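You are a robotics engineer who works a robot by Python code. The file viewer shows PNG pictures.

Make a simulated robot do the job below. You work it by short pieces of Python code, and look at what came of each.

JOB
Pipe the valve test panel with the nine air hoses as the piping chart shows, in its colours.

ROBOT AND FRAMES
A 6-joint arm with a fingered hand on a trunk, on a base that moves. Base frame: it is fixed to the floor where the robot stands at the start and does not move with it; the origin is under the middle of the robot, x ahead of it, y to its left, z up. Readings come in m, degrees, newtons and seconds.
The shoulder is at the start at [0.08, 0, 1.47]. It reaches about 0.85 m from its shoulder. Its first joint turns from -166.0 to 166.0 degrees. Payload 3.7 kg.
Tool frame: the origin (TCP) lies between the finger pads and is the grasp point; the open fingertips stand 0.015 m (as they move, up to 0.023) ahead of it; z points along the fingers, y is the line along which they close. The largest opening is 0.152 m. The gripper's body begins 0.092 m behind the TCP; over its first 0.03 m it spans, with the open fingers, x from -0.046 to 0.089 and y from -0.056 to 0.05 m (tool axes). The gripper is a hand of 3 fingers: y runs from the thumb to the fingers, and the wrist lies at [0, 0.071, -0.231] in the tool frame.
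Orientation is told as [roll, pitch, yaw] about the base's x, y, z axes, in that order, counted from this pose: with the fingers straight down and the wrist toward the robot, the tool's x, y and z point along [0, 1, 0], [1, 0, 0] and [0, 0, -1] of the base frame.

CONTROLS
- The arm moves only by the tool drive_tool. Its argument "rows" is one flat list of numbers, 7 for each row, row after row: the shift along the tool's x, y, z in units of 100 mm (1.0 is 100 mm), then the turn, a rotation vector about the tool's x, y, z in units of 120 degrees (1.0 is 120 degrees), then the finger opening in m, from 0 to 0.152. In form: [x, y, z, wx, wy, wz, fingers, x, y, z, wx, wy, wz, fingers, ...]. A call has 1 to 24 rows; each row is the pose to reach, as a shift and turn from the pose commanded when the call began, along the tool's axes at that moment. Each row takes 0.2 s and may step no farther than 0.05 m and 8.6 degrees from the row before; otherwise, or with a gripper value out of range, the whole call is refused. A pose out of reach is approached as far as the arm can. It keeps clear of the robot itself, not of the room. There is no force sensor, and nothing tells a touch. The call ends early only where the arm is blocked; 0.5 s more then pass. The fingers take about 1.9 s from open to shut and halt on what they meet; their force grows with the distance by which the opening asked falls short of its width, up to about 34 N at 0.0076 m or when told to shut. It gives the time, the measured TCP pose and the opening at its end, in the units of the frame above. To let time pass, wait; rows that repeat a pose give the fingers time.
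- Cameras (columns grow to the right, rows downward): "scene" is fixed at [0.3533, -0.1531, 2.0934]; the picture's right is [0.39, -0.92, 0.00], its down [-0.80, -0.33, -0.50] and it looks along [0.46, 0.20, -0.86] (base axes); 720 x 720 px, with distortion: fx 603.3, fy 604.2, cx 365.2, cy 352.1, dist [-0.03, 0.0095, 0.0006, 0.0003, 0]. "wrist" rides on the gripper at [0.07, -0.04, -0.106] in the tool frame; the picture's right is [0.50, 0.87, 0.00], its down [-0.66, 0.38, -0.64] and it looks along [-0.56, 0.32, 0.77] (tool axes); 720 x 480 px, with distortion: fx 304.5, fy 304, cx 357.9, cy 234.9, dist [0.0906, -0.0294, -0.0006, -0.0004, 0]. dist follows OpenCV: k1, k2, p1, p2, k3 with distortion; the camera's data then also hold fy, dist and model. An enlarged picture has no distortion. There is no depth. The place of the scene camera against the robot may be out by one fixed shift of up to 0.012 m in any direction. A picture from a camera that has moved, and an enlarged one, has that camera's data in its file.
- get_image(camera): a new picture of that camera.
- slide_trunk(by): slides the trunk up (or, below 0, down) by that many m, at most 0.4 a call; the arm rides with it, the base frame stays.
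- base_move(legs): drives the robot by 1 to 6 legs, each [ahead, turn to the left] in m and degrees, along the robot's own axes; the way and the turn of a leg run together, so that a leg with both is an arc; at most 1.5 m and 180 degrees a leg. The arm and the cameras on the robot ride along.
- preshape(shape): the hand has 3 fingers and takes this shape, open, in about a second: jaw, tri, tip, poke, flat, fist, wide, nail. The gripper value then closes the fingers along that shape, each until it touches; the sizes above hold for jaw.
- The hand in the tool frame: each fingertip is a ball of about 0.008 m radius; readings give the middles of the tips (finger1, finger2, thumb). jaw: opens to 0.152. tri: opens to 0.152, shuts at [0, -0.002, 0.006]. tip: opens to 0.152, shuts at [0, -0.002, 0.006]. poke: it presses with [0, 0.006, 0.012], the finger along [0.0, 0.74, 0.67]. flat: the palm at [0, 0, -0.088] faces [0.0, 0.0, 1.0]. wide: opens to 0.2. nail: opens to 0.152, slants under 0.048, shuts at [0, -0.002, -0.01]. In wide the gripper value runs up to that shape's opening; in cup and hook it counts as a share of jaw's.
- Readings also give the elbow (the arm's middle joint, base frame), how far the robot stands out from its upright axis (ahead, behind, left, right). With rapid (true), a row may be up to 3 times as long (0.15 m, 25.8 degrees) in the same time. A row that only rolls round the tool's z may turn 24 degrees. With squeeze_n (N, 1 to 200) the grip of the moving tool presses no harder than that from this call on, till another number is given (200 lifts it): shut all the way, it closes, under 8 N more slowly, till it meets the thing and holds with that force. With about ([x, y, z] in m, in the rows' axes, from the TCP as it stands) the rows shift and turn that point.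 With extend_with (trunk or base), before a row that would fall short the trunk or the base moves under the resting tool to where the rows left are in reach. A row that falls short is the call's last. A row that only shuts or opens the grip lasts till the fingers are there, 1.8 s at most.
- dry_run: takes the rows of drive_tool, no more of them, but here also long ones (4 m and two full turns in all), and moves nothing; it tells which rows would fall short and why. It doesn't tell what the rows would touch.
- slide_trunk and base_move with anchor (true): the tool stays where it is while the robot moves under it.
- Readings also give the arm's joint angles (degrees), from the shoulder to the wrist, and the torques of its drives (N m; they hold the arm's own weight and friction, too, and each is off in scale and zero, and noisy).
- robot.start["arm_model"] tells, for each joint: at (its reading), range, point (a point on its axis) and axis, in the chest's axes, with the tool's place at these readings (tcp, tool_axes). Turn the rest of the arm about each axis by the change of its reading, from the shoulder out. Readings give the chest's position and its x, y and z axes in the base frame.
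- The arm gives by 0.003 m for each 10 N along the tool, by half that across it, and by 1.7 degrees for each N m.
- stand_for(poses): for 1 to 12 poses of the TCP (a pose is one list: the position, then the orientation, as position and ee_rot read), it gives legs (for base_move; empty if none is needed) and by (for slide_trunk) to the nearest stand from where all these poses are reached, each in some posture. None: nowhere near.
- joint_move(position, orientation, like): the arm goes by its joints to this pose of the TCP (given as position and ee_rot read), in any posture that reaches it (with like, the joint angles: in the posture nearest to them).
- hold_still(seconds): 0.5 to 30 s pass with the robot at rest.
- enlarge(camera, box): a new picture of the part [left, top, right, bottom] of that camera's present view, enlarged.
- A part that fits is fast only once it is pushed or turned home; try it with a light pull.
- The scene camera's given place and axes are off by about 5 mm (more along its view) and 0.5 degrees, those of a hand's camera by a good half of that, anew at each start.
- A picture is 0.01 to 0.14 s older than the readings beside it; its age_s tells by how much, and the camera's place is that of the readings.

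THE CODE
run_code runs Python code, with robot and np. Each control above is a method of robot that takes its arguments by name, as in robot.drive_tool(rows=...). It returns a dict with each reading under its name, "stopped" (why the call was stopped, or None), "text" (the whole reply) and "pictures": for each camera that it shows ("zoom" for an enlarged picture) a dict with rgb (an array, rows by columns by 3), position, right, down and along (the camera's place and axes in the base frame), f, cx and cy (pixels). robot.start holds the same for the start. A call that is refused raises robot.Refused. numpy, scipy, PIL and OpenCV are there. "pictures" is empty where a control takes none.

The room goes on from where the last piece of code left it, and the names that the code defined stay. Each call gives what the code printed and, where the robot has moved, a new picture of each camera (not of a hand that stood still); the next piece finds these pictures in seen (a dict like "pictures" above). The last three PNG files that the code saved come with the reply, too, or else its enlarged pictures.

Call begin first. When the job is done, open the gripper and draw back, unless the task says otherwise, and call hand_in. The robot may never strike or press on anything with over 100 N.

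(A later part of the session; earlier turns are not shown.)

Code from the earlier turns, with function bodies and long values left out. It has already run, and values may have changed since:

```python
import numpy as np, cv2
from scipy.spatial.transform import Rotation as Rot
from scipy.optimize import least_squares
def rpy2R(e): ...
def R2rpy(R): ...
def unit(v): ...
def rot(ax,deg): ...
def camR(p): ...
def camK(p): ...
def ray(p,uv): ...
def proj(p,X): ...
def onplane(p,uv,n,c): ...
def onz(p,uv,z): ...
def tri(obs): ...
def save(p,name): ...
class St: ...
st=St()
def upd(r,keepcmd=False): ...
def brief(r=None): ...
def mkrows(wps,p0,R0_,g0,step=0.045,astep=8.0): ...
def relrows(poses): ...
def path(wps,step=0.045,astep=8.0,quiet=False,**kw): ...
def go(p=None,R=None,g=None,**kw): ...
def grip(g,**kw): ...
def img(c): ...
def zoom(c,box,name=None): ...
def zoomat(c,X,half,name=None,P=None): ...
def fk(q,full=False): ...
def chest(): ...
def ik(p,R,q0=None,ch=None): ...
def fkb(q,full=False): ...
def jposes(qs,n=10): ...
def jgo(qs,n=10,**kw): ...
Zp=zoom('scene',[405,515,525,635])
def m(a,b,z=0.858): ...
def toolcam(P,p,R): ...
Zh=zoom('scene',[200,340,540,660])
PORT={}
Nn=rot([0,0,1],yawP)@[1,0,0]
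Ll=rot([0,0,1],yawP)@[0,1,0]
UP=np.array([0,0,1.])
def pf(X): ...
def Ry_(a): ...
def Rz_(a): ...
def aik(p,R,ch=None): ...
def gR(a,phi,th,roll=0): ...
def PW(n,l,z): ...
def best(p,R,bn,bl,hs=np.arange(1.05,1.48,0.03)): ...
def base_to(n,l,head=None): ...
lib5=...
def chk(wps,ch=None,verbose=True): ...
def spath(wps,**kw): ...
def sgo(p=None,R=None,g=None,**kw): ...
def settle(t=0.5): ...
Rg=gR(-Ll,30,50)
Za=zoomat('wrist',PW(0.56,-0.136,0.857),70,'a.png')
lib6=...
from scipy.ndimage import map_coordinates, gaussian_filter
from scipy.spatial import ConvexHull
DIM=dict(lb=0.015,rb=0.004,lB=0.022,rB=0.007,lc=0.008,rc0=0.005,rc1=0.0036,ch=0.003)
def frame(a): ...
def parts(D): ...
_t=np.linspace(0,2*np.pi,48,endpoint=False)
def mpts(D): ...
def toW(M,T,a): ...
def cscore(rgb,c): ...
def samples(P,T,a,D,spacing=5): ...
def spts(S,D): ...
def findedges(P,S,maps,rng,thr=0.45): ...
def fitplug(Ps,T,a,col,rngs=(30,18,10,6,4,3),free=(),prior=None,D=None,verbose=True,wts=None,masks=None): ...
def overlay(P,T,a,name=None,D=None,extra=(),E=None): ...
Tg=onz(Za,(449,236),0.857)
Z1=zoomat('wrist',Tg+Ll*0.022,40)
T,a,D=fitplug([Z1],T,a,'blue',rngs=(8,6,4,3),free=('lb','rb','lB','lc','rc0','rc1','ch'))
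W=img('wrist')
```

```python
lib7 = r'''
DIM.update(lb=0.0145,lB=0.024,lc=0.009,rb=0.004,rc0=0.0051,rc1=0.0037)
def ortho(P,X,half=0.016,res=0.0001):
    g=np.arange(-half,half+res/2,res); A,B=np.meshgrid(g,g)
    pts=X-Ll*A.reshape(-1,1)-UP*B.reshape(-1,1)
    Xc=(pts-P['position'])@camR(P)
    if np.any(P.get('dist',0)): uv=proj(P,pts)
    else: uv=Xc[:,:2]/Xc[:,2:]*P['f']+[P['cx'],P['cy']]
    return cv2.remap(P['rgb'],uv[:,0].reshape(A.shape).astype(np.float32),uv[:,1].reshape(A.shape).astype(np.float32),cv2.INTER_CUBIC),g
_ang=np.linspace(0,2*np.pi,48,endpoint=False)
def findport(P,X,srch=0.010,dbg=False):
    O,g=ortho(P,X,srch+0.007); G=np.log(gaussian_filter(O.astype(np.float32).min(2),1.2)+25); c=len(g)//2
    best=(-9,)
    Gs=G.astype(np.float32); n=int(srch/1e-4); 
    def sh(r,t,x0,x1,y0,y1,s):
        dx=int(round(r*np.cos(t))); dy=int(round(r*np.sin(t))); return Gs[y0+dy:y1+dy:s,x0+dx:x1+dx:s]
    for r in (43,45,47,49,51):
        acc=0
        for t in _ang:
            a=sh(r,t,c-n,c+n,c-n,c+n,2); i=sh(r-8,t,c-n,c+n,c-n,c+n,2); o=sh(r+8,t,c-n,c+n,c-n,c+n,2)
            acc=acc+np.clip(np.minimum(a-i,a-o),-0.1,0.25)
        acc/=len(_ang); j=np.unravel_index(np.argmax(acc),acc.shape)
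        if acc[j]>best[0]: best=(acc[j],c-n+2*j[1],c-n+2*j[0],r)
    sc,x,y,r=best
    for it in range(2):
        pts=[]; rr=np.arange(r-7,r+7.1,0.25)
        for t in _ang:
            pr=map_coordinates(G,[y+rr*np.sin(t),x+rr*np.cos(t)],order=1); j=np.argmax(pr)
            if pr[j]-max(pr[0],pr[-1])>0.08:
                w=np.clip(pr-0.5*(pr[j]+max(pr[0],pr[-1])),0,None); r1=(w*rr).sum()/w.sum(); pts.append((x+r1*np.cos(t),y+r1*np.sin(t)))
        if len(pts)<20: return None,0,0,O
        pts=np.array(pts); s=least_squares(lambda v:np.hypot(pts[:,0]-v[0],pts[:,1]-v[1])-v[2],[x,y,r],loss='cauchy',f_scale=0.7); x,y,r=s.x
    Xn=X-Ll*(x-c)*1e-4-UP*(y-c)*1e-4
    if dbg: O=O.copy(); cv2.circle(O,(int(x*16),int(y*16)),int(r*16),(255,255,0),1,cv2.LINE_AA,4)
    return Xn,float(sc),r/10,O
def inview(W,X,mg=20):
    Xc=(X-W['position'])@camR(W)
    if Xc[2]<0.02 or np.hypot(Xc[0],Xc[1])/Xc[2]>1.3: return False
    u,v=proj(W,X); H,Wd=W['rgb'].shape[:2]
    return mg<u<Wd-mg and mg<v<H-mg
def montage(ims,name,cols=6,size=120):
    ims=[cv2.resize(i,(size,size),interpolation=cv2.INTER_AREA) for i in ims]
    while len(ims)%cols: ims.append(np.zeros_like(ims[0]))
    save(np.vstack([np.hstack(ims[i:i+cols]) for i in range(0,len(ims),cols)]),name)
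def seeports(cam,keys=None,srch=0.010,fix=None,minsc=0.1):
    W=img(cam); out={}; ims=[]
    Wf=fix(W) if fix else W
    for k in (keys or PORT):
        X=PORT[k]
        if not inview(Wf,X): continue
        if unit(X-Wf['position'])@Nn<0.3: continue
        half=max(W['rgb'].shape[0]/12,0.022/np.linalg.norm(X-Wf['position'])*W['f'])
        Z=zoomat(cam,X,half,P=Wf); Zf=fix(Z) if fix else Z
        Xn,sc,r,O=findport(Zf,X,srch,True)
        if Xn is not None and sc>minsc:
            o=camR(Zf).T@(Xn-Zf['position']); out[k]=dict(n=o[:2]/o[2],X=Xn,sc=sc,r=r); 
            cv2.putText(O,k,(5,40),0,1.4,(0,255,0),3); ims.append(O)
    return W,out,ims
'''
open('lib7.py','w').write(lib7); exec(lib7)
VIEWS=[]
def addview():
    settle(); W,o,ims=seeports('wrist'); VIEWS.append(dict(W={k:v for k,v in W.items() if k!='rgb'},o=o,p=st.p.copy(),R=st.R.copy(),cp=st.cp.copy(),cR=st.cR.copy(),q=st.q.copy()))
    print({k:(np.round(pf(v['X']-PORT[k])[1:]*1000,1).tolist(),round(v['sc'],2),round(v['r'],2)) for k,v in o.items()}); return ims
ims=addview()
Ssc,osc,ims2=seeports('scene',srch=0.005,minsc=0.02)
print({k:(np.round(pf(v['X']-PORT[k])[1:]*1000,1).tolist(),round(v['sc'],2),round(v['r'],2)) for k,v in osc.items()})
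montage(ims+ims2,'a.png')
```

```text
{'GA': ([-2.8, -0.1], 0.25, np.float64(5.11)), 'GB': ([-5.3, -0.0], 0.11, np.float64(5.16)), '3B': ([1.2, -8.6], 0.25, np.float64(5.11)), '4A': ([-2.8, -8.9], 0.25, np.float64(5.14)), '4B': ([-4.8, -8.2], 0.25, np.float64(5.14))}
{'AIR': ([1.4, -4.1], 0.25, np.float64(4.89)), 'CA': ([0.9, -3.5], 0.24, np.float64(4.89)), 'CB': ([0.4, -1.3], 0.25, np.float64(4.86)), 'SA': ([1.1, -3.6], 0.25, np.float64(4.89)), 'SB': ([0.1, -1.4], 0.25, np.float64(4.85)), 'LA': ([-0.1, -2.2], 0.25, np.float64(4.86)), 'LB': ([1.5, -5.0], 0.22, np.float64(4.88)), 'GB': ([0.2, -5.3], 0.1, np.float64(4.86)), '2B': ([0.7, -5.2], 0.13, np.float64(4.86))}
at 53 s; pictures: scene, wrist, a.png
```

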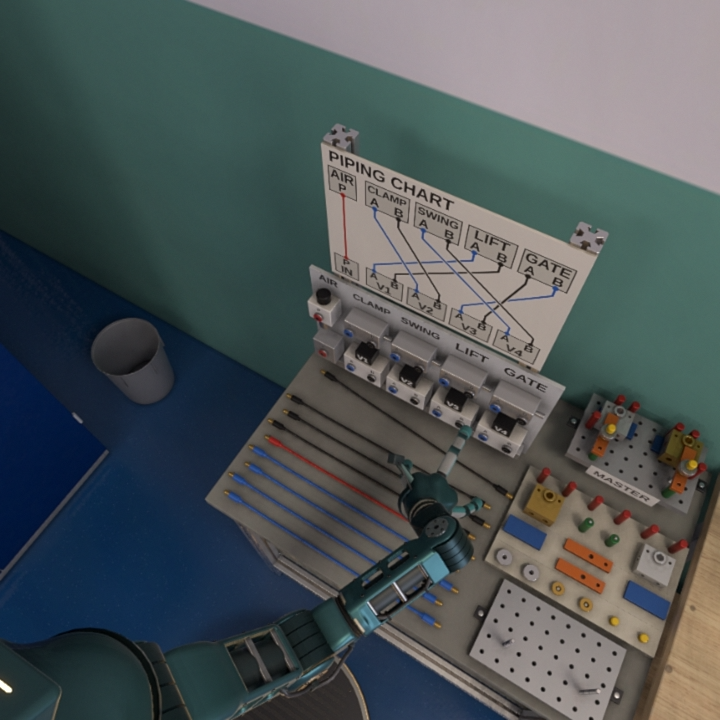

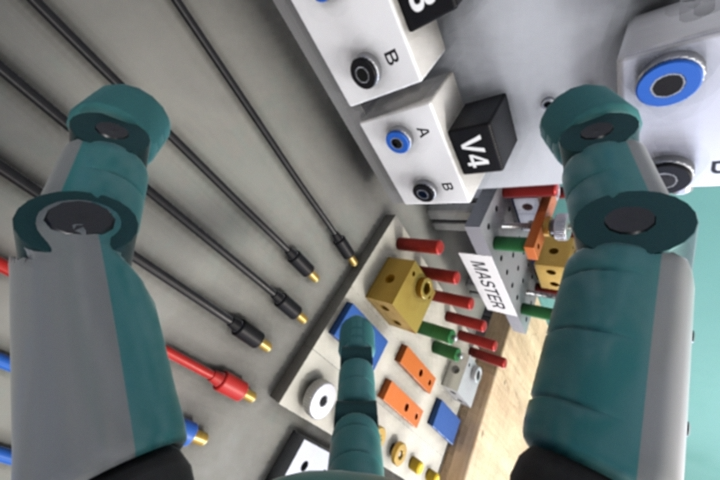

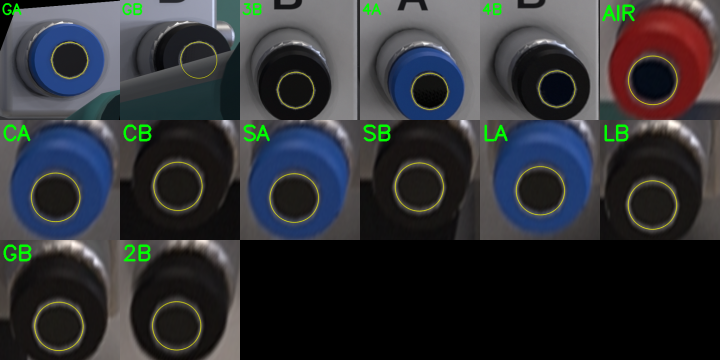

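```python
lib7=lib7.replace("for r in (43,45,47,49,51):","for r in (45,47,49,51,53,55):"); open('lib7.py','w').write(lib7); exec(lib7)
for k in PORT: PORT[k]=PORT[k]-UP*(0.008 if PORT[k][2]<1 else 0.002)
Ssc,osc,ims2=seeports('scene',srch=0.008,minsc=0.15); print(list(osc))
poses=[(PW(0.76,0.08,1.02),gR(Nn,30,20)),(PW(0.76,0.2,1.02),gR(Nn,30,25)),(PW(0.75,0.30,1.02),gR(rot(UP,15)@Nn,60,20)),
       (PW(0.76,0.25,1.02),gR(Nn,120,25)),(PW(0.77,0.14,1.02),gR(Nn,150,35)),(PW(0.77,0.0,1.02),gR(Nn,180,30)),(PW(0.75,-0.08,1.02),gR(Nn,210,25)),(PW(0.70,0.08,1.04),gR(Nn,210,25)),(PW(0.70,0.05,1.04),gR(Nn,150,35))]
for p,R in poses:
    if chk([(p,R,None)]): go(p,R,quiet=True); ims=addview()
```

```text
['AIR', 'CA', 'CB', 'SA', 'SB', 'LA', 'LB', 'GA', 'GB', 'P', '1A', '1B', '2A', '2B', '3A', '3B', '4A', '4B']
margin 30.2 jump 3.9 [ 10.   3.   0.  95.  46. -65.  20.]
{'LA': ([-2.7, 1.5], 0.2, np.float64(5.02)), 'LB': ([-4.8, 1.5], 0.25, np.float64(5.08)), 'GA': ([-9.2, 1.5], 0.22, np.float64(5.1)), '2A': ([2.7, 0.5], 0.25, np.float64(5.05)), '2B': ([0.3, 1.0], 0.25, np.float64(5.04)), '3A': ([-3.2, 0.1], 0.25, np.float64(5.08)), '3B': ([-5.5, 0.4], 0.25, np.float64(5.09)), '4A': ([-9.3, -0.0], 0.25, np.float64(5.1))}
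margin 49.7 jump 4.8 [-11.   5.   0.  97.  31. -59.  45.]
{'CB': ([-1.3, -0.0], 0.25, np.float64(4.97)), '1A': ([0.1, -0.4], 0.25, np.float64(5.03)), '1B': ([-1.8, -0.7], 0.25, np.float64(5.05)), '2A': ([-4.6, -0.8], 0.25, np.float64(5.05)), '2B': ([-6.4, -0.2], 0.25, np.float64(5.06))}
margin 48.7 jump 2.2 [-23.   9.   0.  92.  15. -66.  24.]
{'AIR': ([-1.5, 3.8], 0.25, np.float64(4.97)), 'CA': ([-4.2, 3.7], 0.25, np.float64(4.97)), 'CB': ([-5.2, 3.6], 0.25, np.float64(4.96)), 'SA': ([-7.8, 3.8], 0.25, np.float64(5.01)), 'SB': ([-9.2, 3.7], 0.24, np.float64(5.01)), 'P': ([-1.5, 4.8], 0.25, np.float64(5.0)), '1A': ([-4.8, 4.6], 0.25, np.float64(5.01)), '1B': ([-6.4, 4.5], 0.25, np.float64(5.02)), '2A': ([-8.8, 4.5], 0.25, np.float64(5.02)), '2B': ([-10.0, 4.8], 0.25, np.float64(5.03))}
margin 27.1 jump 3.2 [-33.  16.   0.  86. -31. -88.  10.]
{'AIR': ([0.7, 6.4], 0.25, np.float64(4.94)), 'CA': ([-1.6, 6.2], 0.25, np.float64(4.96)), 'CB': ([-2.6, 5.9], 0.25, np.float64(4.91)), 'SA': ([-4.6, 6.3], 0.25, np.float64(4.96)), 'SB': ([-5.9, 6.0], 0.25, np.float64(4.94)), 'LA': ([-8.0, 6.1], 0.25, np.float64(4.97)), 'LB': ([-10.0, 6.7], 0.25, np.float64(5.0)), 'P': ([1.1, 8.3], 0.25, np.float64(4.98)), '1A': ([-1.9, 8.2], 0.25, np.float64(4.99)), '1B': ([-3.1, 8.1], 0.25, np.float64(4.98)), '2A': ([-5.2, 8.1], 0.25, np.float64(4.99)), '2B': ([-6.4, 8.3], 0.25, np.float64(4.99)), '3A': ([-9.8, 8.0], 0.25, np.float64(5.03))}
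margin 25.3 jump 5.3 [-20.  14.   0.  91. -42. -88. -29.]
{'CA': ([4.1, 5.6], 0.25, np.float64(4.89)), 'CB': ([2.8, 5.4], 0.25, np.float64(4.88)), 'SA': ([2.0, 5.8], 0.25, np.float64(4.93)), 'SB': ([0.4, 5.6], 0.25, np.float64(4.89)), 'LA': ([-1.1, 5.8], 0.25, np.float64(4.9)), 'LB': ([-1.8, 6.3], 0.25, np.float64(4.95)), '1A': ([4.7, 8.3], 0.25, np.float64(4.94)), '1B': ([3.9, 8.2], 0.25, np.float64(4.96)), '2A': ([2.1, 8.3], 0.25, np.float64(4.97)), '2B': ([0.7, 8.6], 0.25, np.float64(4.95)), '3A': ([-1.6, 8.3], 0.25, np.float64(4.99))}
margin 30.7 jump 5.5 [  1.   4.   0.  94. -53. -52. -52.]
{'SB': ([8.3, 7.2], 0.25, np.float64(4.93)), 'LA': ([6.6, 7.3], 0.25, np.float64(4.94)), 'LB': ([6.5, 7.8], 0.25, np.float64(5.0)), 'GA': ([3.2, 8.1], 0.25, np.float64(4.99)), '2B': ([10.1, 8.8], 0.25, np.float64(4.99)), '3A': ([8.2, 8.5], 0.25, np.float64(5.02)), '3B': ([6.3, 8.6], 0.25, np.float64(5.01)), '4A': ([3.7, 8.6], 0.25, np.float64(5.02))}
margin 53.4 jump 10.9 [ 18.   0.   0.  88. -90. -15. -38.]
{'LA': ([9.7, 6.4], 0.25, np.float64(4.91)), 'LB': ([10.5, 6.8], 0.12, np.float64(4.95)), 'GA': ([7.8, 6.9], 0.25, np.float64(4.97)), 'GB': ([6.3, 6.9], 0.25, np.float64(4.99)), '4A': ([8.6, 7.8], 0.25, np.float64(4.99)), '4B': ([7.3, 7.9], 0.25, np.float64(4.99))}
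margin 44.4 jump 4.5 [-16. -10.   0. 103. -85. -50. -43.]
{'AIR': ([10.5, 4.6], 0.12, np.float64(4.92)), 'CA': ([8.6, 4.8], 0.25, np.float64(4.9)), 'CB': ([7.1, 4.7], 0.25, np.float64(4.87)), 'SA': ([6.8, 5.0], 0.25, np.float64(4.89)), 'SB': ([4.8, 5.0], 0.25, np.float64(4.88)), 'LA': ([3.6, 5.1], 0.25, np.float64(4.91)), 'LB': ([3.8, 5.5], 0.25, np.float64(4.92)), '1A': ([9.6, 7.6], 0.25, np.float64(4.92)), '1B': ([9.2, 7.6], 0.25, np.float64(4.94)), '2A': ([7.5, 7.6], 0.25, np.float64(4.93)), '2B': ([6.0, 8.0], 0.25, np.float64(4.93)), '3A': ([4.4, 7.7], 0.25, np.float64(4.94))}
margin 28.6 jump 3.8 [ -7.  -0.   0. 114. -37. -86. -43.]
{'CA': ([5.7, 5.8], 0.25, np.float64(4.87)), 'CB': ([4.5, 5.7], 0.25, np.float64(4.86)), 'SA': ([4.2, 5.9], 0.25, np.float64(4.88)), 'SB': ([2.6, 5.8], 0.25, np.float64(4.87)), 'LA': ([1.5, 5.9], 0.25, np.float64(4.89)), 'LB': ([1.7, 6.3], 0.25, np.float64(4.9)), 'GA': ([-0.8, 6.4], 0.25, np.float64(4.91)), 'GB': ([-1.5, 6.4], 0.25, np.float64(4.92)), '1B': ([6.2, 9.3], 0.25, np.float64(4.91)), '2A': ([4.8, 9.3], 0.25, np.float64(4.91)), '2B': ([3.6, 9.5], 0.25, np.float64(4.91)), '3A': ([2.1, 9.2], 0.25, np.float64(4.93)), '3B': ([1.2, 9.4], 0.25, np.float64(4.93)), '4A': ([-0.6, 9.2], 0.25, np.float64(4.94)), '4B': ([-0.8, 9.5], 0.25, np.float64(4.93))}
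at 72 s; pictures: scene, wrist, 292_zoom.png, 293_zoom.png, 294_zoom.png
```

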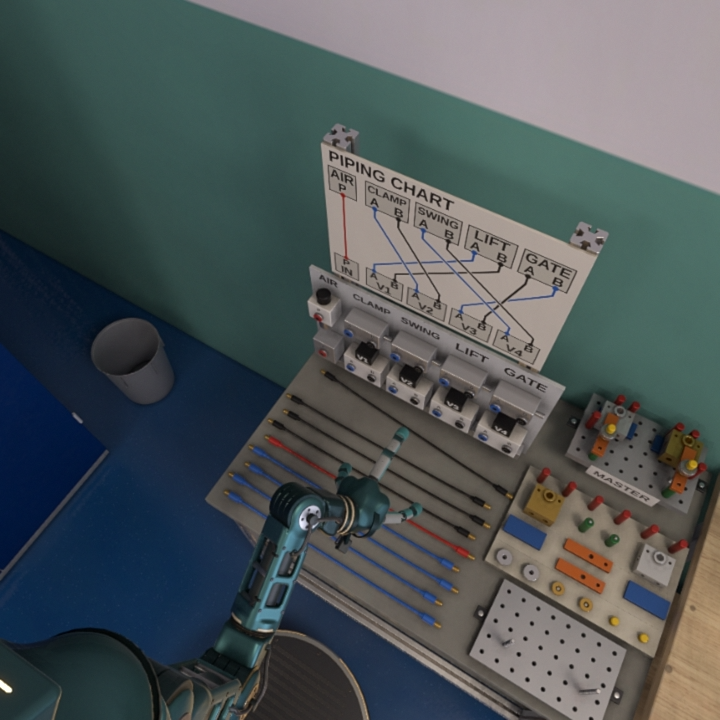

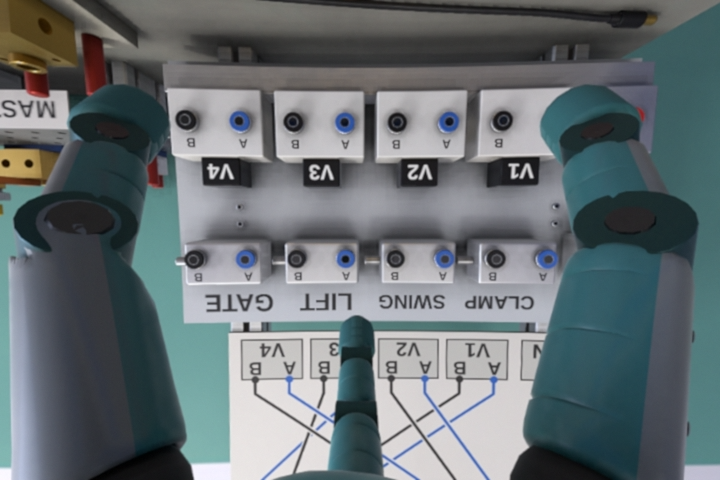

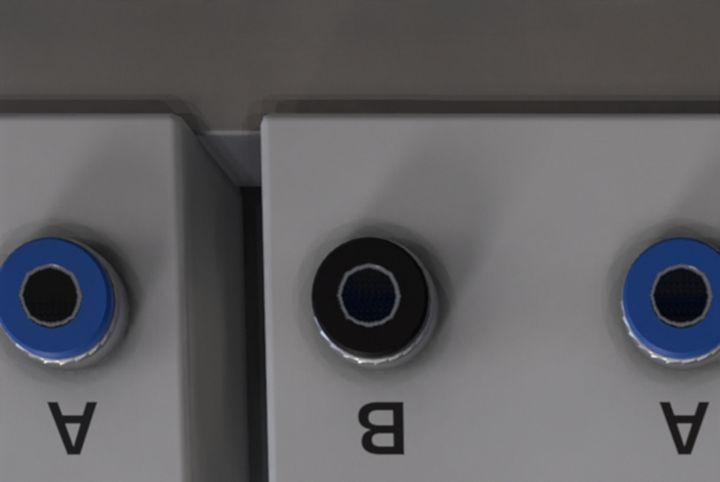

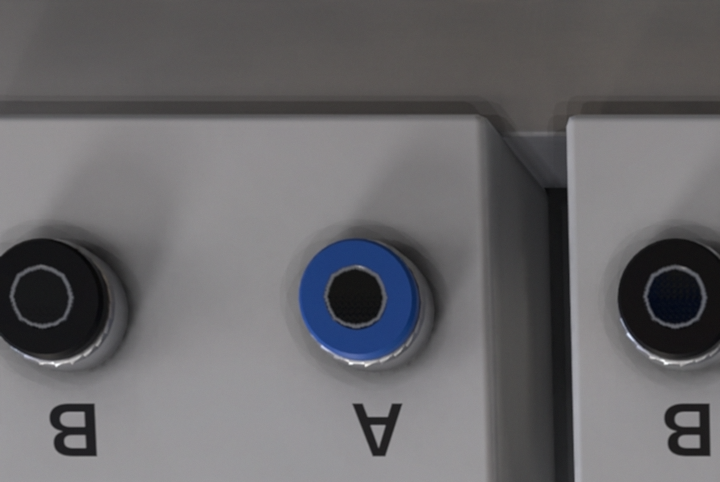

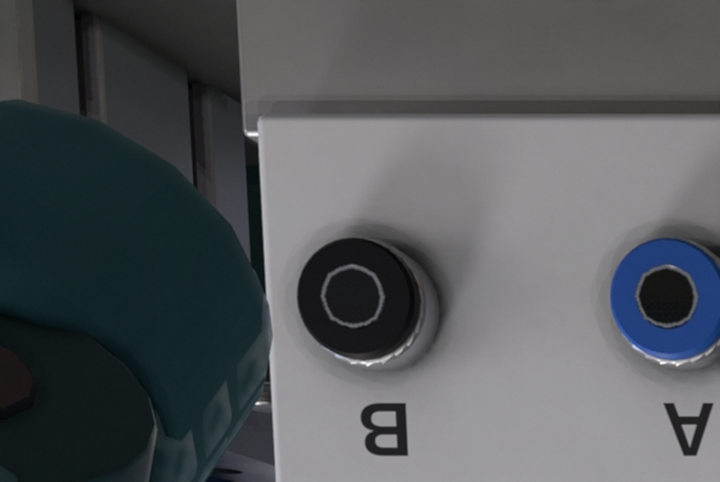

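```python
keys=list(PORT); X0=np.array([PORT[k] for k in keys])
def applyd(P,d):
    Rc=camR(P); Q=dict(P); Q['position']=P['position']+Rc@d[:3]*1e-3; R2=Rc@Rot.from_rotvec(np.radians(d[3:])).as_matrix()
    Q['right'],Q['down'],Q['along']=R2.T; return Q
def nres(P,o,X,mins=0.19):
    r=[]; Rc=camR(P)
    for k,v in o.items():
        if v['sc']<mins: continue
        c=(X[keys.index(k)]-P['position'])@Rc; r+=list((c[:2]/c[2]-v['n'])*c[2]*1e3)
    return np.array(r)
def ba(x,parts=False):
    X=X0+x[:54].reshape(-1,3)*1e-3; he=x[54:60]; sc=x[60:66]; r=[]; rp=[]
    for i,V in enumerate(VIEWS):
        d=x[66+6*i:72+6*i]; r.append(nres(applyd(applyd(V['W'],d),he),V['o'],X)/0.05); rp.append(d/[.7,.7,.7,.15,.15,.15])
    r.append(nres(applyd(Ssc,sc),osc,X)/0.1)
    rp+= [he/[3,3,3,.3,.3,.3],sc/[8,8,8,.5,.5,.5]]
    if parts: return X,he,sc,r,rp
    return np.concatenate(r+rp)
s=least_squares(ba,np.zeros(66+6*len(VIEWS)),loss='soft_l1',f_scale=2)
X,he,sc,r,rp=ba(s.x,True)
print('he',he,'sc',sc); print([round(float(np.std(a)),2) for a in r])
print(s.x[66:].reshape(-1,6))
c=np.polyfit(X[:,1],X[:,0],1); print(-np.degrees(np.arctan(c[0])))
for k,x in zip(keys,X): print(k,pf(x)*1000)
for V in VIEWS[:4]: print(V['R'].T@(V['W']['position']-V['p']),(V['p']-V['cp'])*1e3)
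```

```text
he [ 1.1477 -1.9791  0.9797 -0.0127 -0.0307 -0.0355] sc [ 1.3139  7.1399  7.0827  0.1735 -0.319   0.0848]
[0.1, 0.22, 0.12, 0.24, 0.16, 0.22, 0.14, 0.13, 0.13, 0.23, 0.37]
[[-0.0404  0.3229 -0.1874 -0.0153 -0.0682  0.0403]
 [ 0.2199 -0.1751  0.8249  0.0176  0.0002 -0.0337]
 [ 0.4316  0.3181 -0.7047  0.0351  0.0585 -0.0234]
 [-0.1525 -0.4758  1.1819 -0.0149 -0.0431 -0.0346]
 [ 0.1128 -0.1434 -0.273  -0.0062  0.0265 -0.033 ]
 [ 0.0095  0.0759 -1.0767 -0.0932 -0.0011  0.0362]
 [-0.7962 -0.1691  0.6868  0.0811 -0.0514  0.0133]
 [-0.1097  0.0662  0.3508 -0.0159  0.0581 -0.0656]
 [ 0.1315  0.438   0.1417 -0.0315  0.0018  0.0662]
 [ 0.1713 -0.3653 -0.8463  0.0391  0.0104  0.0254]]
-8.085388232018902
AIR [ 888.5205  320.4187 1085.8386]
CA [ 888.358   249.2041 1085.886 ]
CB [ 888.1308  197.4013 1085.9327]
SA [ 887.889   144.6342 1085.9753]
SB [ 887.7093   92.8563 1086.0385]
LA [ 887.5521   40.0881 1086.0803]
LB [ 887.3551  -11.6995 1086.1378]
GA [ 887.1157  -64.4849 1086.2168]
GB [ 886.9115 -116.2658 1086.2736]
P [888.5048 320.294  946.4402]
1A [888.2725 249.0704 946.4573]
1B [888.1707 197.2902 946.5165]
2A [887.9715 144.5073 946.539 ]
2B [887.7618  92.7249 946.6103]
3A [887.5271  39.9574 946.656 ]
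3B [887.328  -11.8494 946.7125]
4A [887.1249 -64.6216 946.7405]
4B [ 886.9202 -116.4188  946.7963]
[ 0.0697 -0.042  -0.1061] [ 0.7286  1.5515 -0.2   ]
[ 0.0716 -0.0414 -0.1069] [-0.995   0.9431 -2.5   ]
[ 0.0703 -0.0426 -0.1045] [-2.6302  0.7739  0.8   ]
[ 0.0715 -0.0406 -0.1069] [-1.2203  1.4467 -1.1   ]
at 72 s; pictures: none, as the robot has not moved
```

```python
HE=he.copy(); SC=sc.copy()
for k,x in zip(keys,X): PORT[k]=x.copy()
yawP=-8.085; Nn=rot([0,0,1],yawP)@[1,0,0]; Ll=rot([0,0,1],yawP)@[0,1,0]
def fixW(P): return applyd(P,HE)
def fixS(P): return applyd(P,SC)
CT=np.mean([V['R'].T@(fixW(V['W'])['position']-V['p']) for V in VIEWS],0)
CR=Rot.from_matrix([V['R'].T@camR(fixW(V['W'])) for V in VIEWS]).mean().as_matrix(); print(CT,CR)
def intool(P):
    Q=dict(P); Q['position']=CT.copy(); Q['right'],Q['down'],Q['along']=CR.T; return Q
def toolfromcam(P):
    R=camR(P)@CR.T; return P['position']-R@CT,R
import pickle
def dump(): pickle.dump(dict(PORT=PORT,HE=HE,SC=SC,CT=CT,CR=CR,yawP=yawP,DIM=DIM),open('cal.pkl','wb'))
dump()
T,a,D=fitplug([fixW(Z1)],PW(0.548,-0.151,0.862),-Ll,'blue',rngs=(60,40,25,15,10,6,4,3)); print(pf(T),pf(a))
Ts,as_,D=fitplug([fixS(Zp)],onz(fixS(Zp),(216,670),0.857),-Ll,'blue',prior=lambda T,a:[(T[2]-0.857)*1e4,a[2]*300]); print(pf(Ts))
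print(tri([(fixS(Zp),proj(fixS(Zp),Ts)),(fixW(Z1),proj(fixW(Z1),T))]))
V=VIEWS[0]['W']
for a_,b_ in [((661,352),(356,265)),((613,374),(318,281)),((613,414),(306,322)),((581,438),(270,350)),((580,481),(255,400))]:
    Xx,e=tri([(fixS(Zh),a_),(fixW(V),b_)]); print(pf(Xx),e)
save(np.zeros((8,8,3),np.uint8),'a.png')
```

```text
[ 0.0718 -0.0404 -0.1041] [[ 0.4999 -0.6624 -0.5579]
 [ 0.8661  0.3832  0.3211]
 [ 0.0011 -0.6437  0.7652]]
fit n [(143, 183)] med res 0.48 {}
[ 0.5473 -0.1523  0.8582] [-0.0067 -0.9998 -0.0184]
fit n [(75, 75)] med res 0.18 {}
[ 0.547  -0.1547  0.857 ]
(array([ 0.5197, -0.2292,  0.8559]), array([0.001, 0.001]))
[ 0.8414 -0.169   0.8604] [0.0004 0.0004]
[ 0.7974 -0.1377  0.8618] [0. 0.]
[ 0.7622 -0.154   0.8613] [0.0003 0.0003]
[ 0.7261 -0.1376  0.8619] [0.0002 0.0002]
[ 0.6905 -0.154   0.8617] [0.0002 0.0002]
at 72 s; pictures: a.png
```

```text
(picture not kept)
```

```python
upd(robot.preshape(shape='tri'),True); st.g=0.152
def pinchpt(phi,rho=0.0173,z=0.005):
    f=np.radians(phi); return np.array([-0.5*rho*np.cos(f),-0.5*rho*np.sin(f),z])
def gpose(T,a,phi,th,s=0.0325,dz=0.0015,roll=0):
    a=unit([a[0],a[1],0]); R=gR(a,phi,th,roll); return T-a*s+UP*dz-R@pinchpt(phi),R
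Tp=PW(0.5472,-0.1535,0.858); ap=-Ll
p,R=gpose(Tp,ap,30,50)
spath([(PW(0.68,0,1.02),gR(Nn,90,35),0.03),(PW(0.65,-0.05,1.0),gR(Nn,30,45),None),(p+UP*0.08,R,None),(p+UP*0.025,R,None)]); settle()
print(st.r['fingertips'])
W=fixW(img('wrist')); Z=fixW(zoomat('wrist',Tp-ap*0.02,60,P=W))
T,a,D=fitplug([Z],Tp,ap,'blue'); print(pf(T),pf(a))
overlay(Z,T,a,'a.png',E=st.fitdat[0][2])
Zs=zoomat('scene',Tp,60,'b.png')
```

```text
t 79.4 p [ 0.5235 -0.1978  0.8929] rpy [35.8, -18.8, -164.1] w 0.0298 q [18.2, -7.4, 0.0, 97.5, -4.0, -52.9, 120.7] stop None
  err [-0.7635  2.3351 -0.9903] mm 0.21 deg
[[0.0206, 0.0114, 0.0062], [-0.0202, 0.0105, 0.0061], [0.0002, -0.0239, 0.0063]]
fit n [(122, 167)] med res 0.44 {}
[ 0.548  -0.1529  0.8567] [ 0.0035 -1.      0.001 ]
at 80 s; pictures: scene, wrist, a.png, b.png
```

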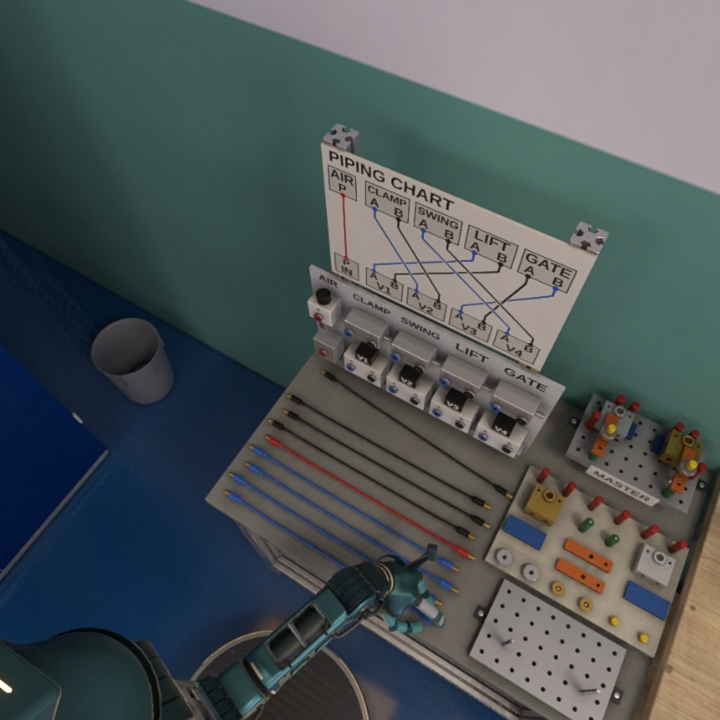

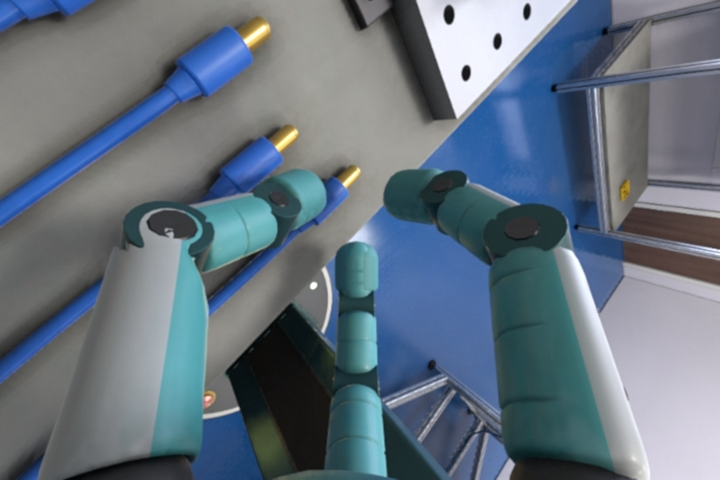

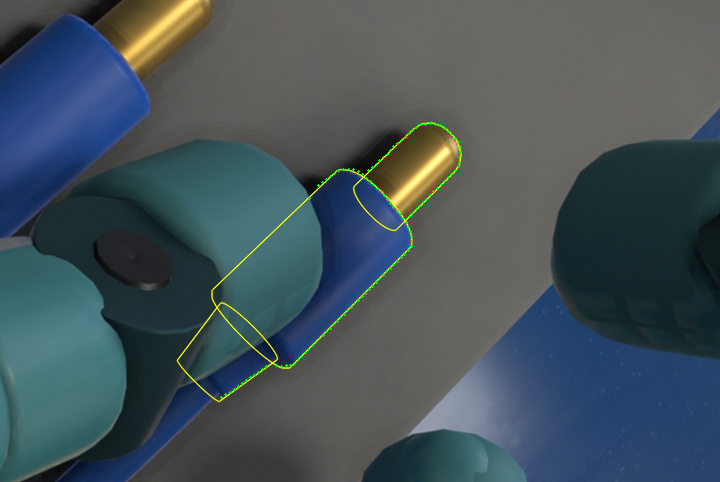

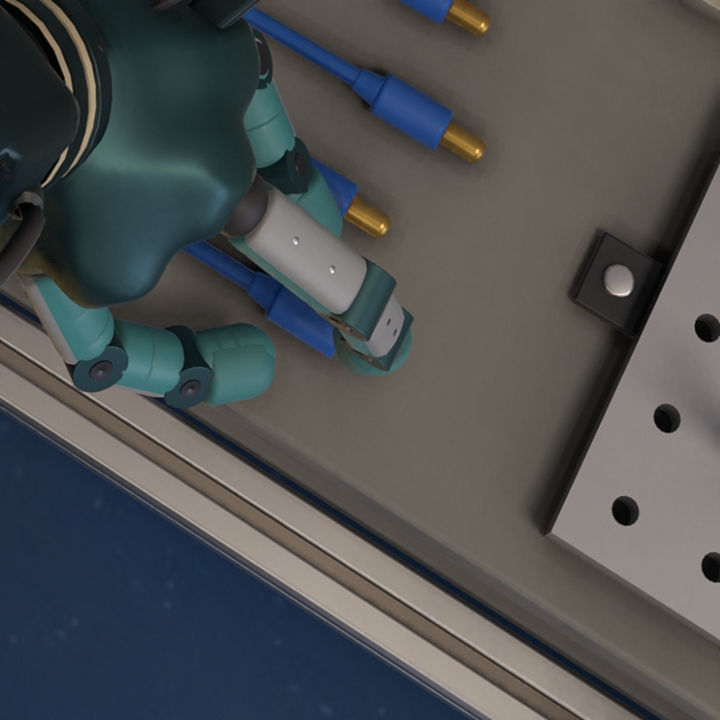

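```python
def ft(): 
    F=np.array(st.r['fingertips']); return 'rho',np.round(np.hypot(F[:,0],F[:,1])*1e3,1),'z',np.round(F[:,2]*1e3,1),'w',st.r['grip_width'],'h',np.round(((st.p+F@st.R.T)[:,2]-0.85)*1e3,1)
Tp=PW(0.548,-0.153,0.857)
p,R=gpose(Tp,ap,30,50,dz=0.0035)
go(p+UP*0.008,R,quiet=True); go(p,R,step=0.003); print(ft())
Z=fixW(zoom('wrist',[260,130,450,290])); overlay(Z,Tp,ap,'a.png')
go(p-UP*0.001,R,0.022,quiet=True); print(ft())
go(p-UP*0.002,R,0.016,quiet=True); print(ft())
Z=fixW(zoom('wrist',[260,130,450,290])); overlay(Z,Tp,ap,'b.png')
Zs=zoomat('scene',Tp,60,'c.png')
```

```text
t 81.4 p [ 0.5276 -0.1986  0.8715] rpy [36.0, -18.4, -164.1] w 0.0298 q [18.1, -6.5, 0.0, 91.7, -4.3, -47.7, 121.2] stop None
  err [2.4741 1.1526 1.6097] mm 0.37 deg
('rho', array([23.5, 22.5, 21.9]), 'z', array([6.2, 5.7, 5.4]), 'w', 0.0298, 'h', array([31.8,  9.3, 10.5]))
('rho', array([ 1.6, 12. , 12.5]), 'z', array([-4.9,  1.7,  1.8]), 'w', 0.0234, 'h', array([22.7, 13.3, 12.9]))
('rho', array([ 1.2, 11.3, 10.3]), 'z', array([-3.4,  2.6,  2. ]), 'w', 0.0205, 'h', array([22.9, 14.1, 14.3]))
at 83 s; pictures: scene, wrist, a.png, b.png, c.png
```

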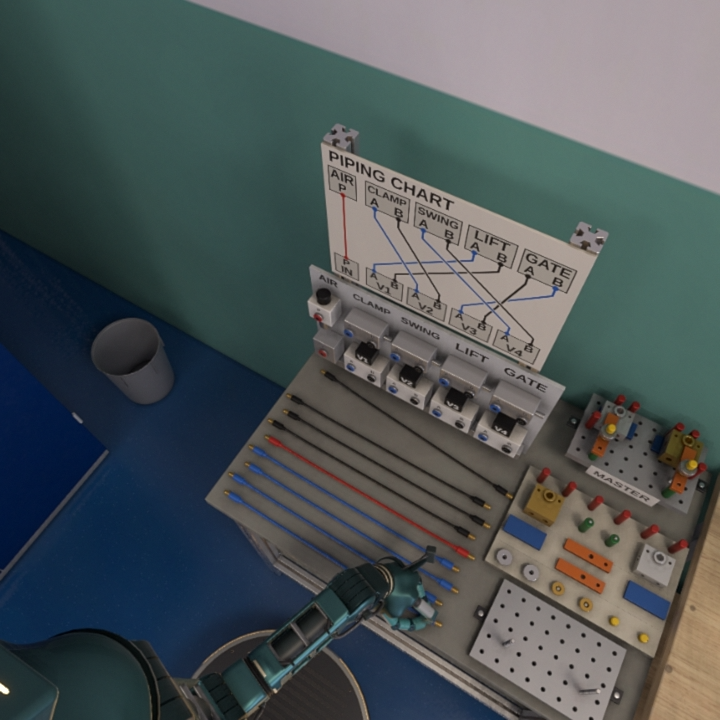

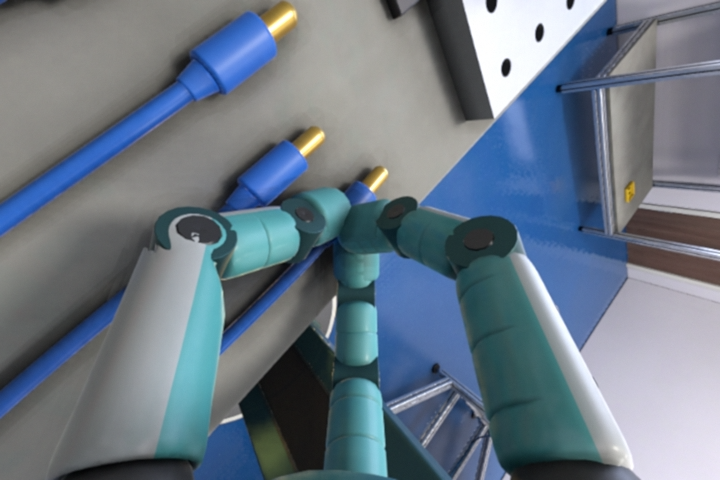

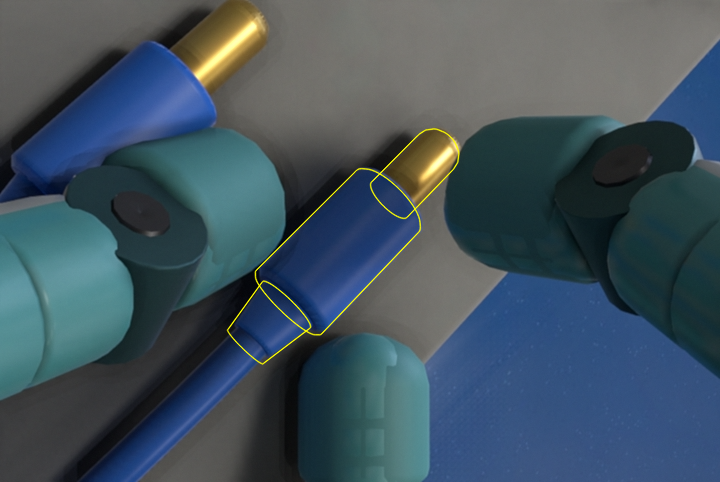

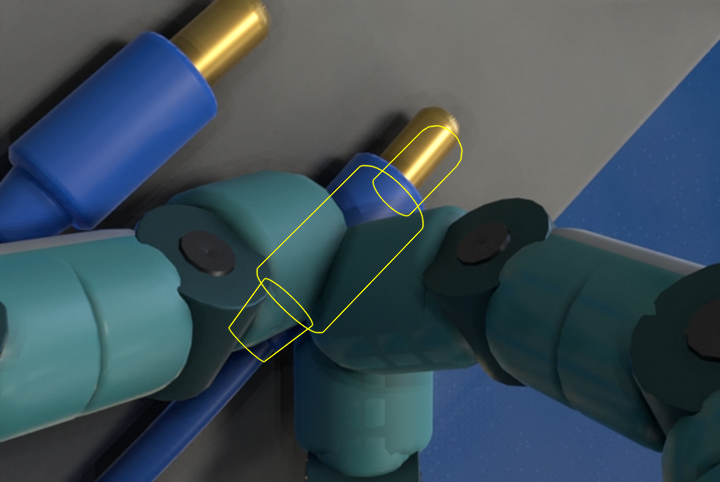

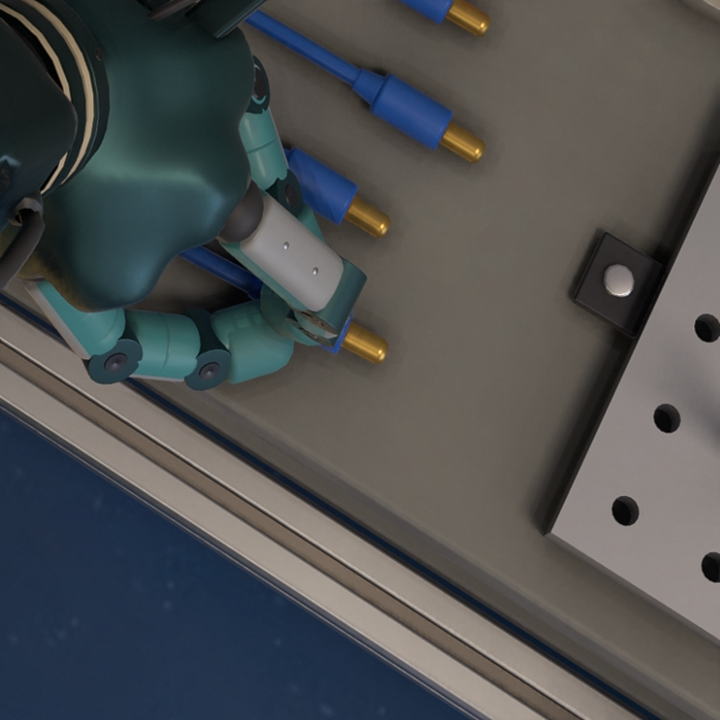

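```python
def inhand(col,T,a,name=None,box=(270,125,450,270),rngs=(40,25,15,10,6,4,3),**kw):
    Z=zoom('wrist',box); Zt=intool(Z)
    T,a,D=fitplug([Zt],T,a,col,rngs=rngs,**kw)
    print('T_t',T*1e3,'a_t',a,'th %.1f phi %.1f'%(np.degrees(np.arccos(a[2])),np.degrees(np.arctan2(a[1],a[0]))))
    if name: overlay(Zt,T,a,name,E=st.fitdat[0][2])
    return T,a
Tt=st.R.T@(Tp+ap*0.002-st.p); at=st.R.T@ap
Tt,at=inhand('blue',Tt,at)
print(pf(st.p+st.R@Tt),pf(st.R@at))
go(st.cp+UP*0.008,step=0.004,quiet=True); print(ft())
Tt,at=inhand('blue',Tt,at,'a.png')
go(st.cp+UP*0.02,step=0.004,quiet=True); print(ft())
Tt,at=inhand('blue',Tt,at,'b.png')
Zs=zoomat('scene',st.p,60,'c.png')
```

```text
fit n [(77, 159)] med res 0.30 {}
T_t [16.6746  5.8486 29.6894] a_t [0.6978 0.32   0.6408] th 50.1 phi 24.6
[ 0.5523 -0.1543  0.858 ] [ 0.0752 -0.9972 -0.0026]
('rho', array([ 4.9, 10. , 12.7]), 'z', array([0.6, 3.2, 3.6]), 'w', 0.0161, 'h', array([27.1, 18.3, 17.8]))
fit n [(77, 153)] med res 0.28 {}
T_t [15.3283  2.653  33.788 ] a_t [0.7094 0.2894 0.6426] th 50.0 phi 22.2
('rho', array([16.6, 16.1, 16. ]), 'z', array([6.5, 5.7, 6.1]), 'w', 0.0161, 'h', array([49.7, 35. , 34.6]))
fit n [(5, 223)] med res 0.15 {}
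T_t [ 36.4754 -29.2272 -16.8683] a_t [ 0.4774 -0.8265  0.2982] th 72.7 phi -60.0
at 85 s; pictures: scene, wrist, a.png, b.png, c.png
```

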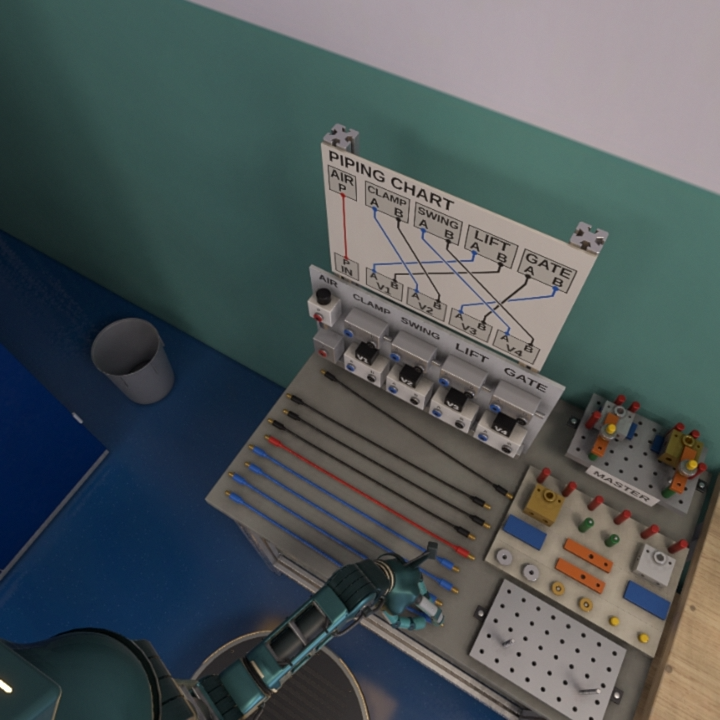

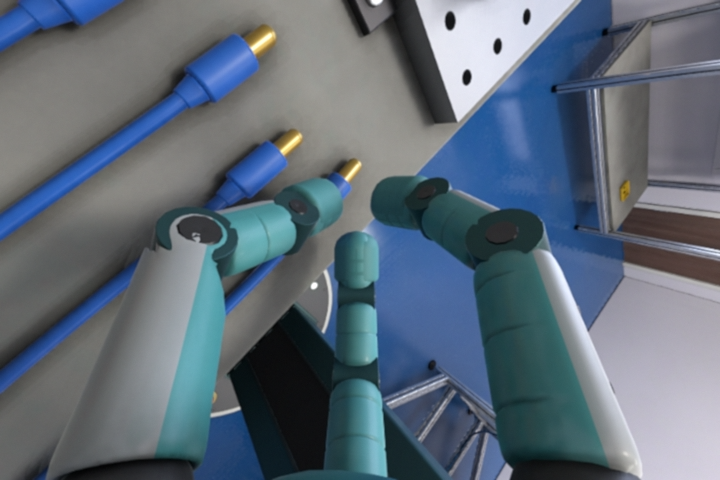

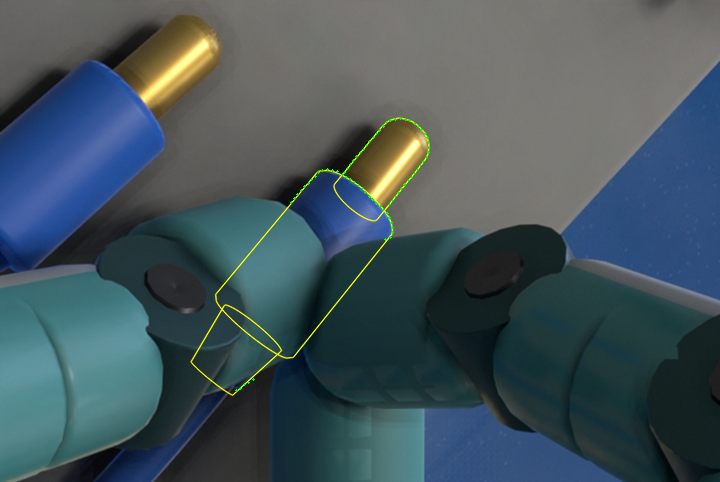

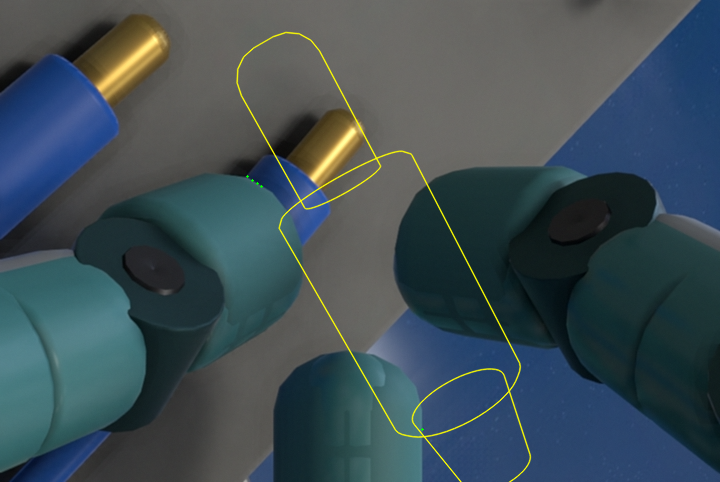

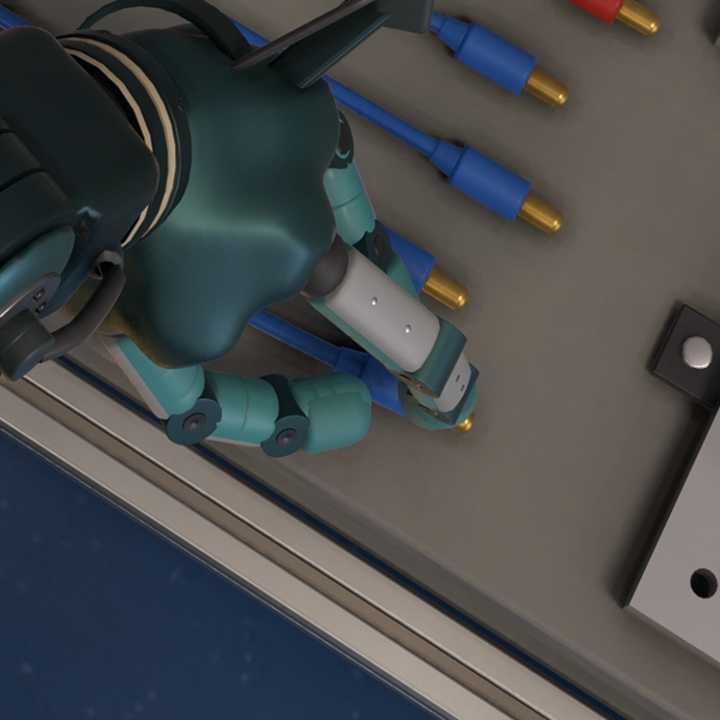

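```python
def locate(T,a,col,name=None,half=60,rngs=(50,30,18,10,6,4,3),z=0.857):
    W=fixW(img('wrist')); Z=fixW(zoomat('wrist',T-a*0.02,half,P=W))
    pr=(lambda T,a:[(T[2]-0.02*a[2]-z)*3e3,a[2]*60]) if z else None
    T,a,D=fitplug([Z],T,a,col,rngs=rngs,prior=pr); print('plug',pf(T),pf(a))
    if name: overlay(Z,T,a,name,E=st.fitdat[0][2])
    return T,a
def rel(T,a):
    out=[]
    u=unit(st.R.T@UP-a*(a@(st.R.T@UP))); v=np.cross(u,a)
    for F in np.array(st.r['fingertips']):
        d=F-T; out.append('s %.1f up %.1f left %.1f d %.1f'%(-d@a*1e3,d@u*1e3,d@v*1e3,np.linalg.norm(d-a*(d@a))*1e3))
    print(' | '.join(out))
grip(0.03,quiet=True); settle(); print(ft())
Tp,ap=locate(PW(0.553,-0.1545,0.857),unit(-Ll+0.1*Nn),'blue')
p,R=gpose(Tp,ap,30,45,s=0.034,dz=0.002)
go(p+UP*0.012,R,quiet=True); go(p,R,step=0.004,quiet=True); settle(); print(ft(),(st.p-st.cp)*1e3)
Tt,at=inhand('blue',st.R.T@(Tp-st.p),st.R.T@ap,'a.png'); rel(Tt,at)
path([(p-UP*0.002,R,0.0),(p-UP*0.004,R,0.0),(p-UP*0.004,R,0.0)],quiet=True,squeeze_n=5); print(ft(),(st.p-st.cp)*1e3); settle(1.0); print(ft())
Tt,at=inhand('blue',Tt,at,'b.png'); rel(Tt,at)
```

```text
('rho', array([23.3, 23.8, 22.7]), 'z', array([6.2, 6.5, 6.2]), 'w', 0.0296, 'h', array([54.2, 31.3, 32.2]))
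fit n [(126, 168)] med res 0.45 {}
plug [ 0.5524 -0.1553  0.857 ] [ 0.1052 -0.9944 -0.0031]
('rho', array([23.3, 22.4, 21.3]), 'z', array([6.2, 5.9, 4.6]), 'w', 0.0287, 'h', array([33.7,  9.3, 11. ])) [3.6521 1.48   2.9143]
fit n [(122, 149)] med res 0.33 {}
T_t [12.1378  8.8954 31.9331] a_t [0.5981 0.3594 0.7163] th 44.3 phi 31.0
s 12.6 up 24.0 left 0.7 d 24.0 | s 36.8 up -0.8 left -18.2 d 18.2 | s 37.6 up 0.9 left 19.7 d 19.7
('rho', array([ 9.7, 15.8, 15.2]), 'z', array([7.1, 5.3, 5.6]), 'w', 0.0137, 'h', array([21.6, 10.4, 11. ])) [3.7521 0.78   5.1143]
('rho', array([ 8.7, 15.8, 14.3]), 'z', array([6.2, 5.3, 4.7]), 'w', 0.013, 'h', array([21.4, 10.1, 11.4]))
fit n [(46, 147)] med res 0.36 {}
T_t [12.7812 10.3197 31.1293] a_t [0.5561 0.3946 0.7315] th 43.0 phi 35.4
s 23.6 up 11.4 left 2.2 d 11.6 | s 34.6 up -0.2 left -13.4 d 13.4 | s 36.0 up 1.0 left 12.8 d 12.8
at 91 s; pictures: scene, wrist, a.png, b.png
```

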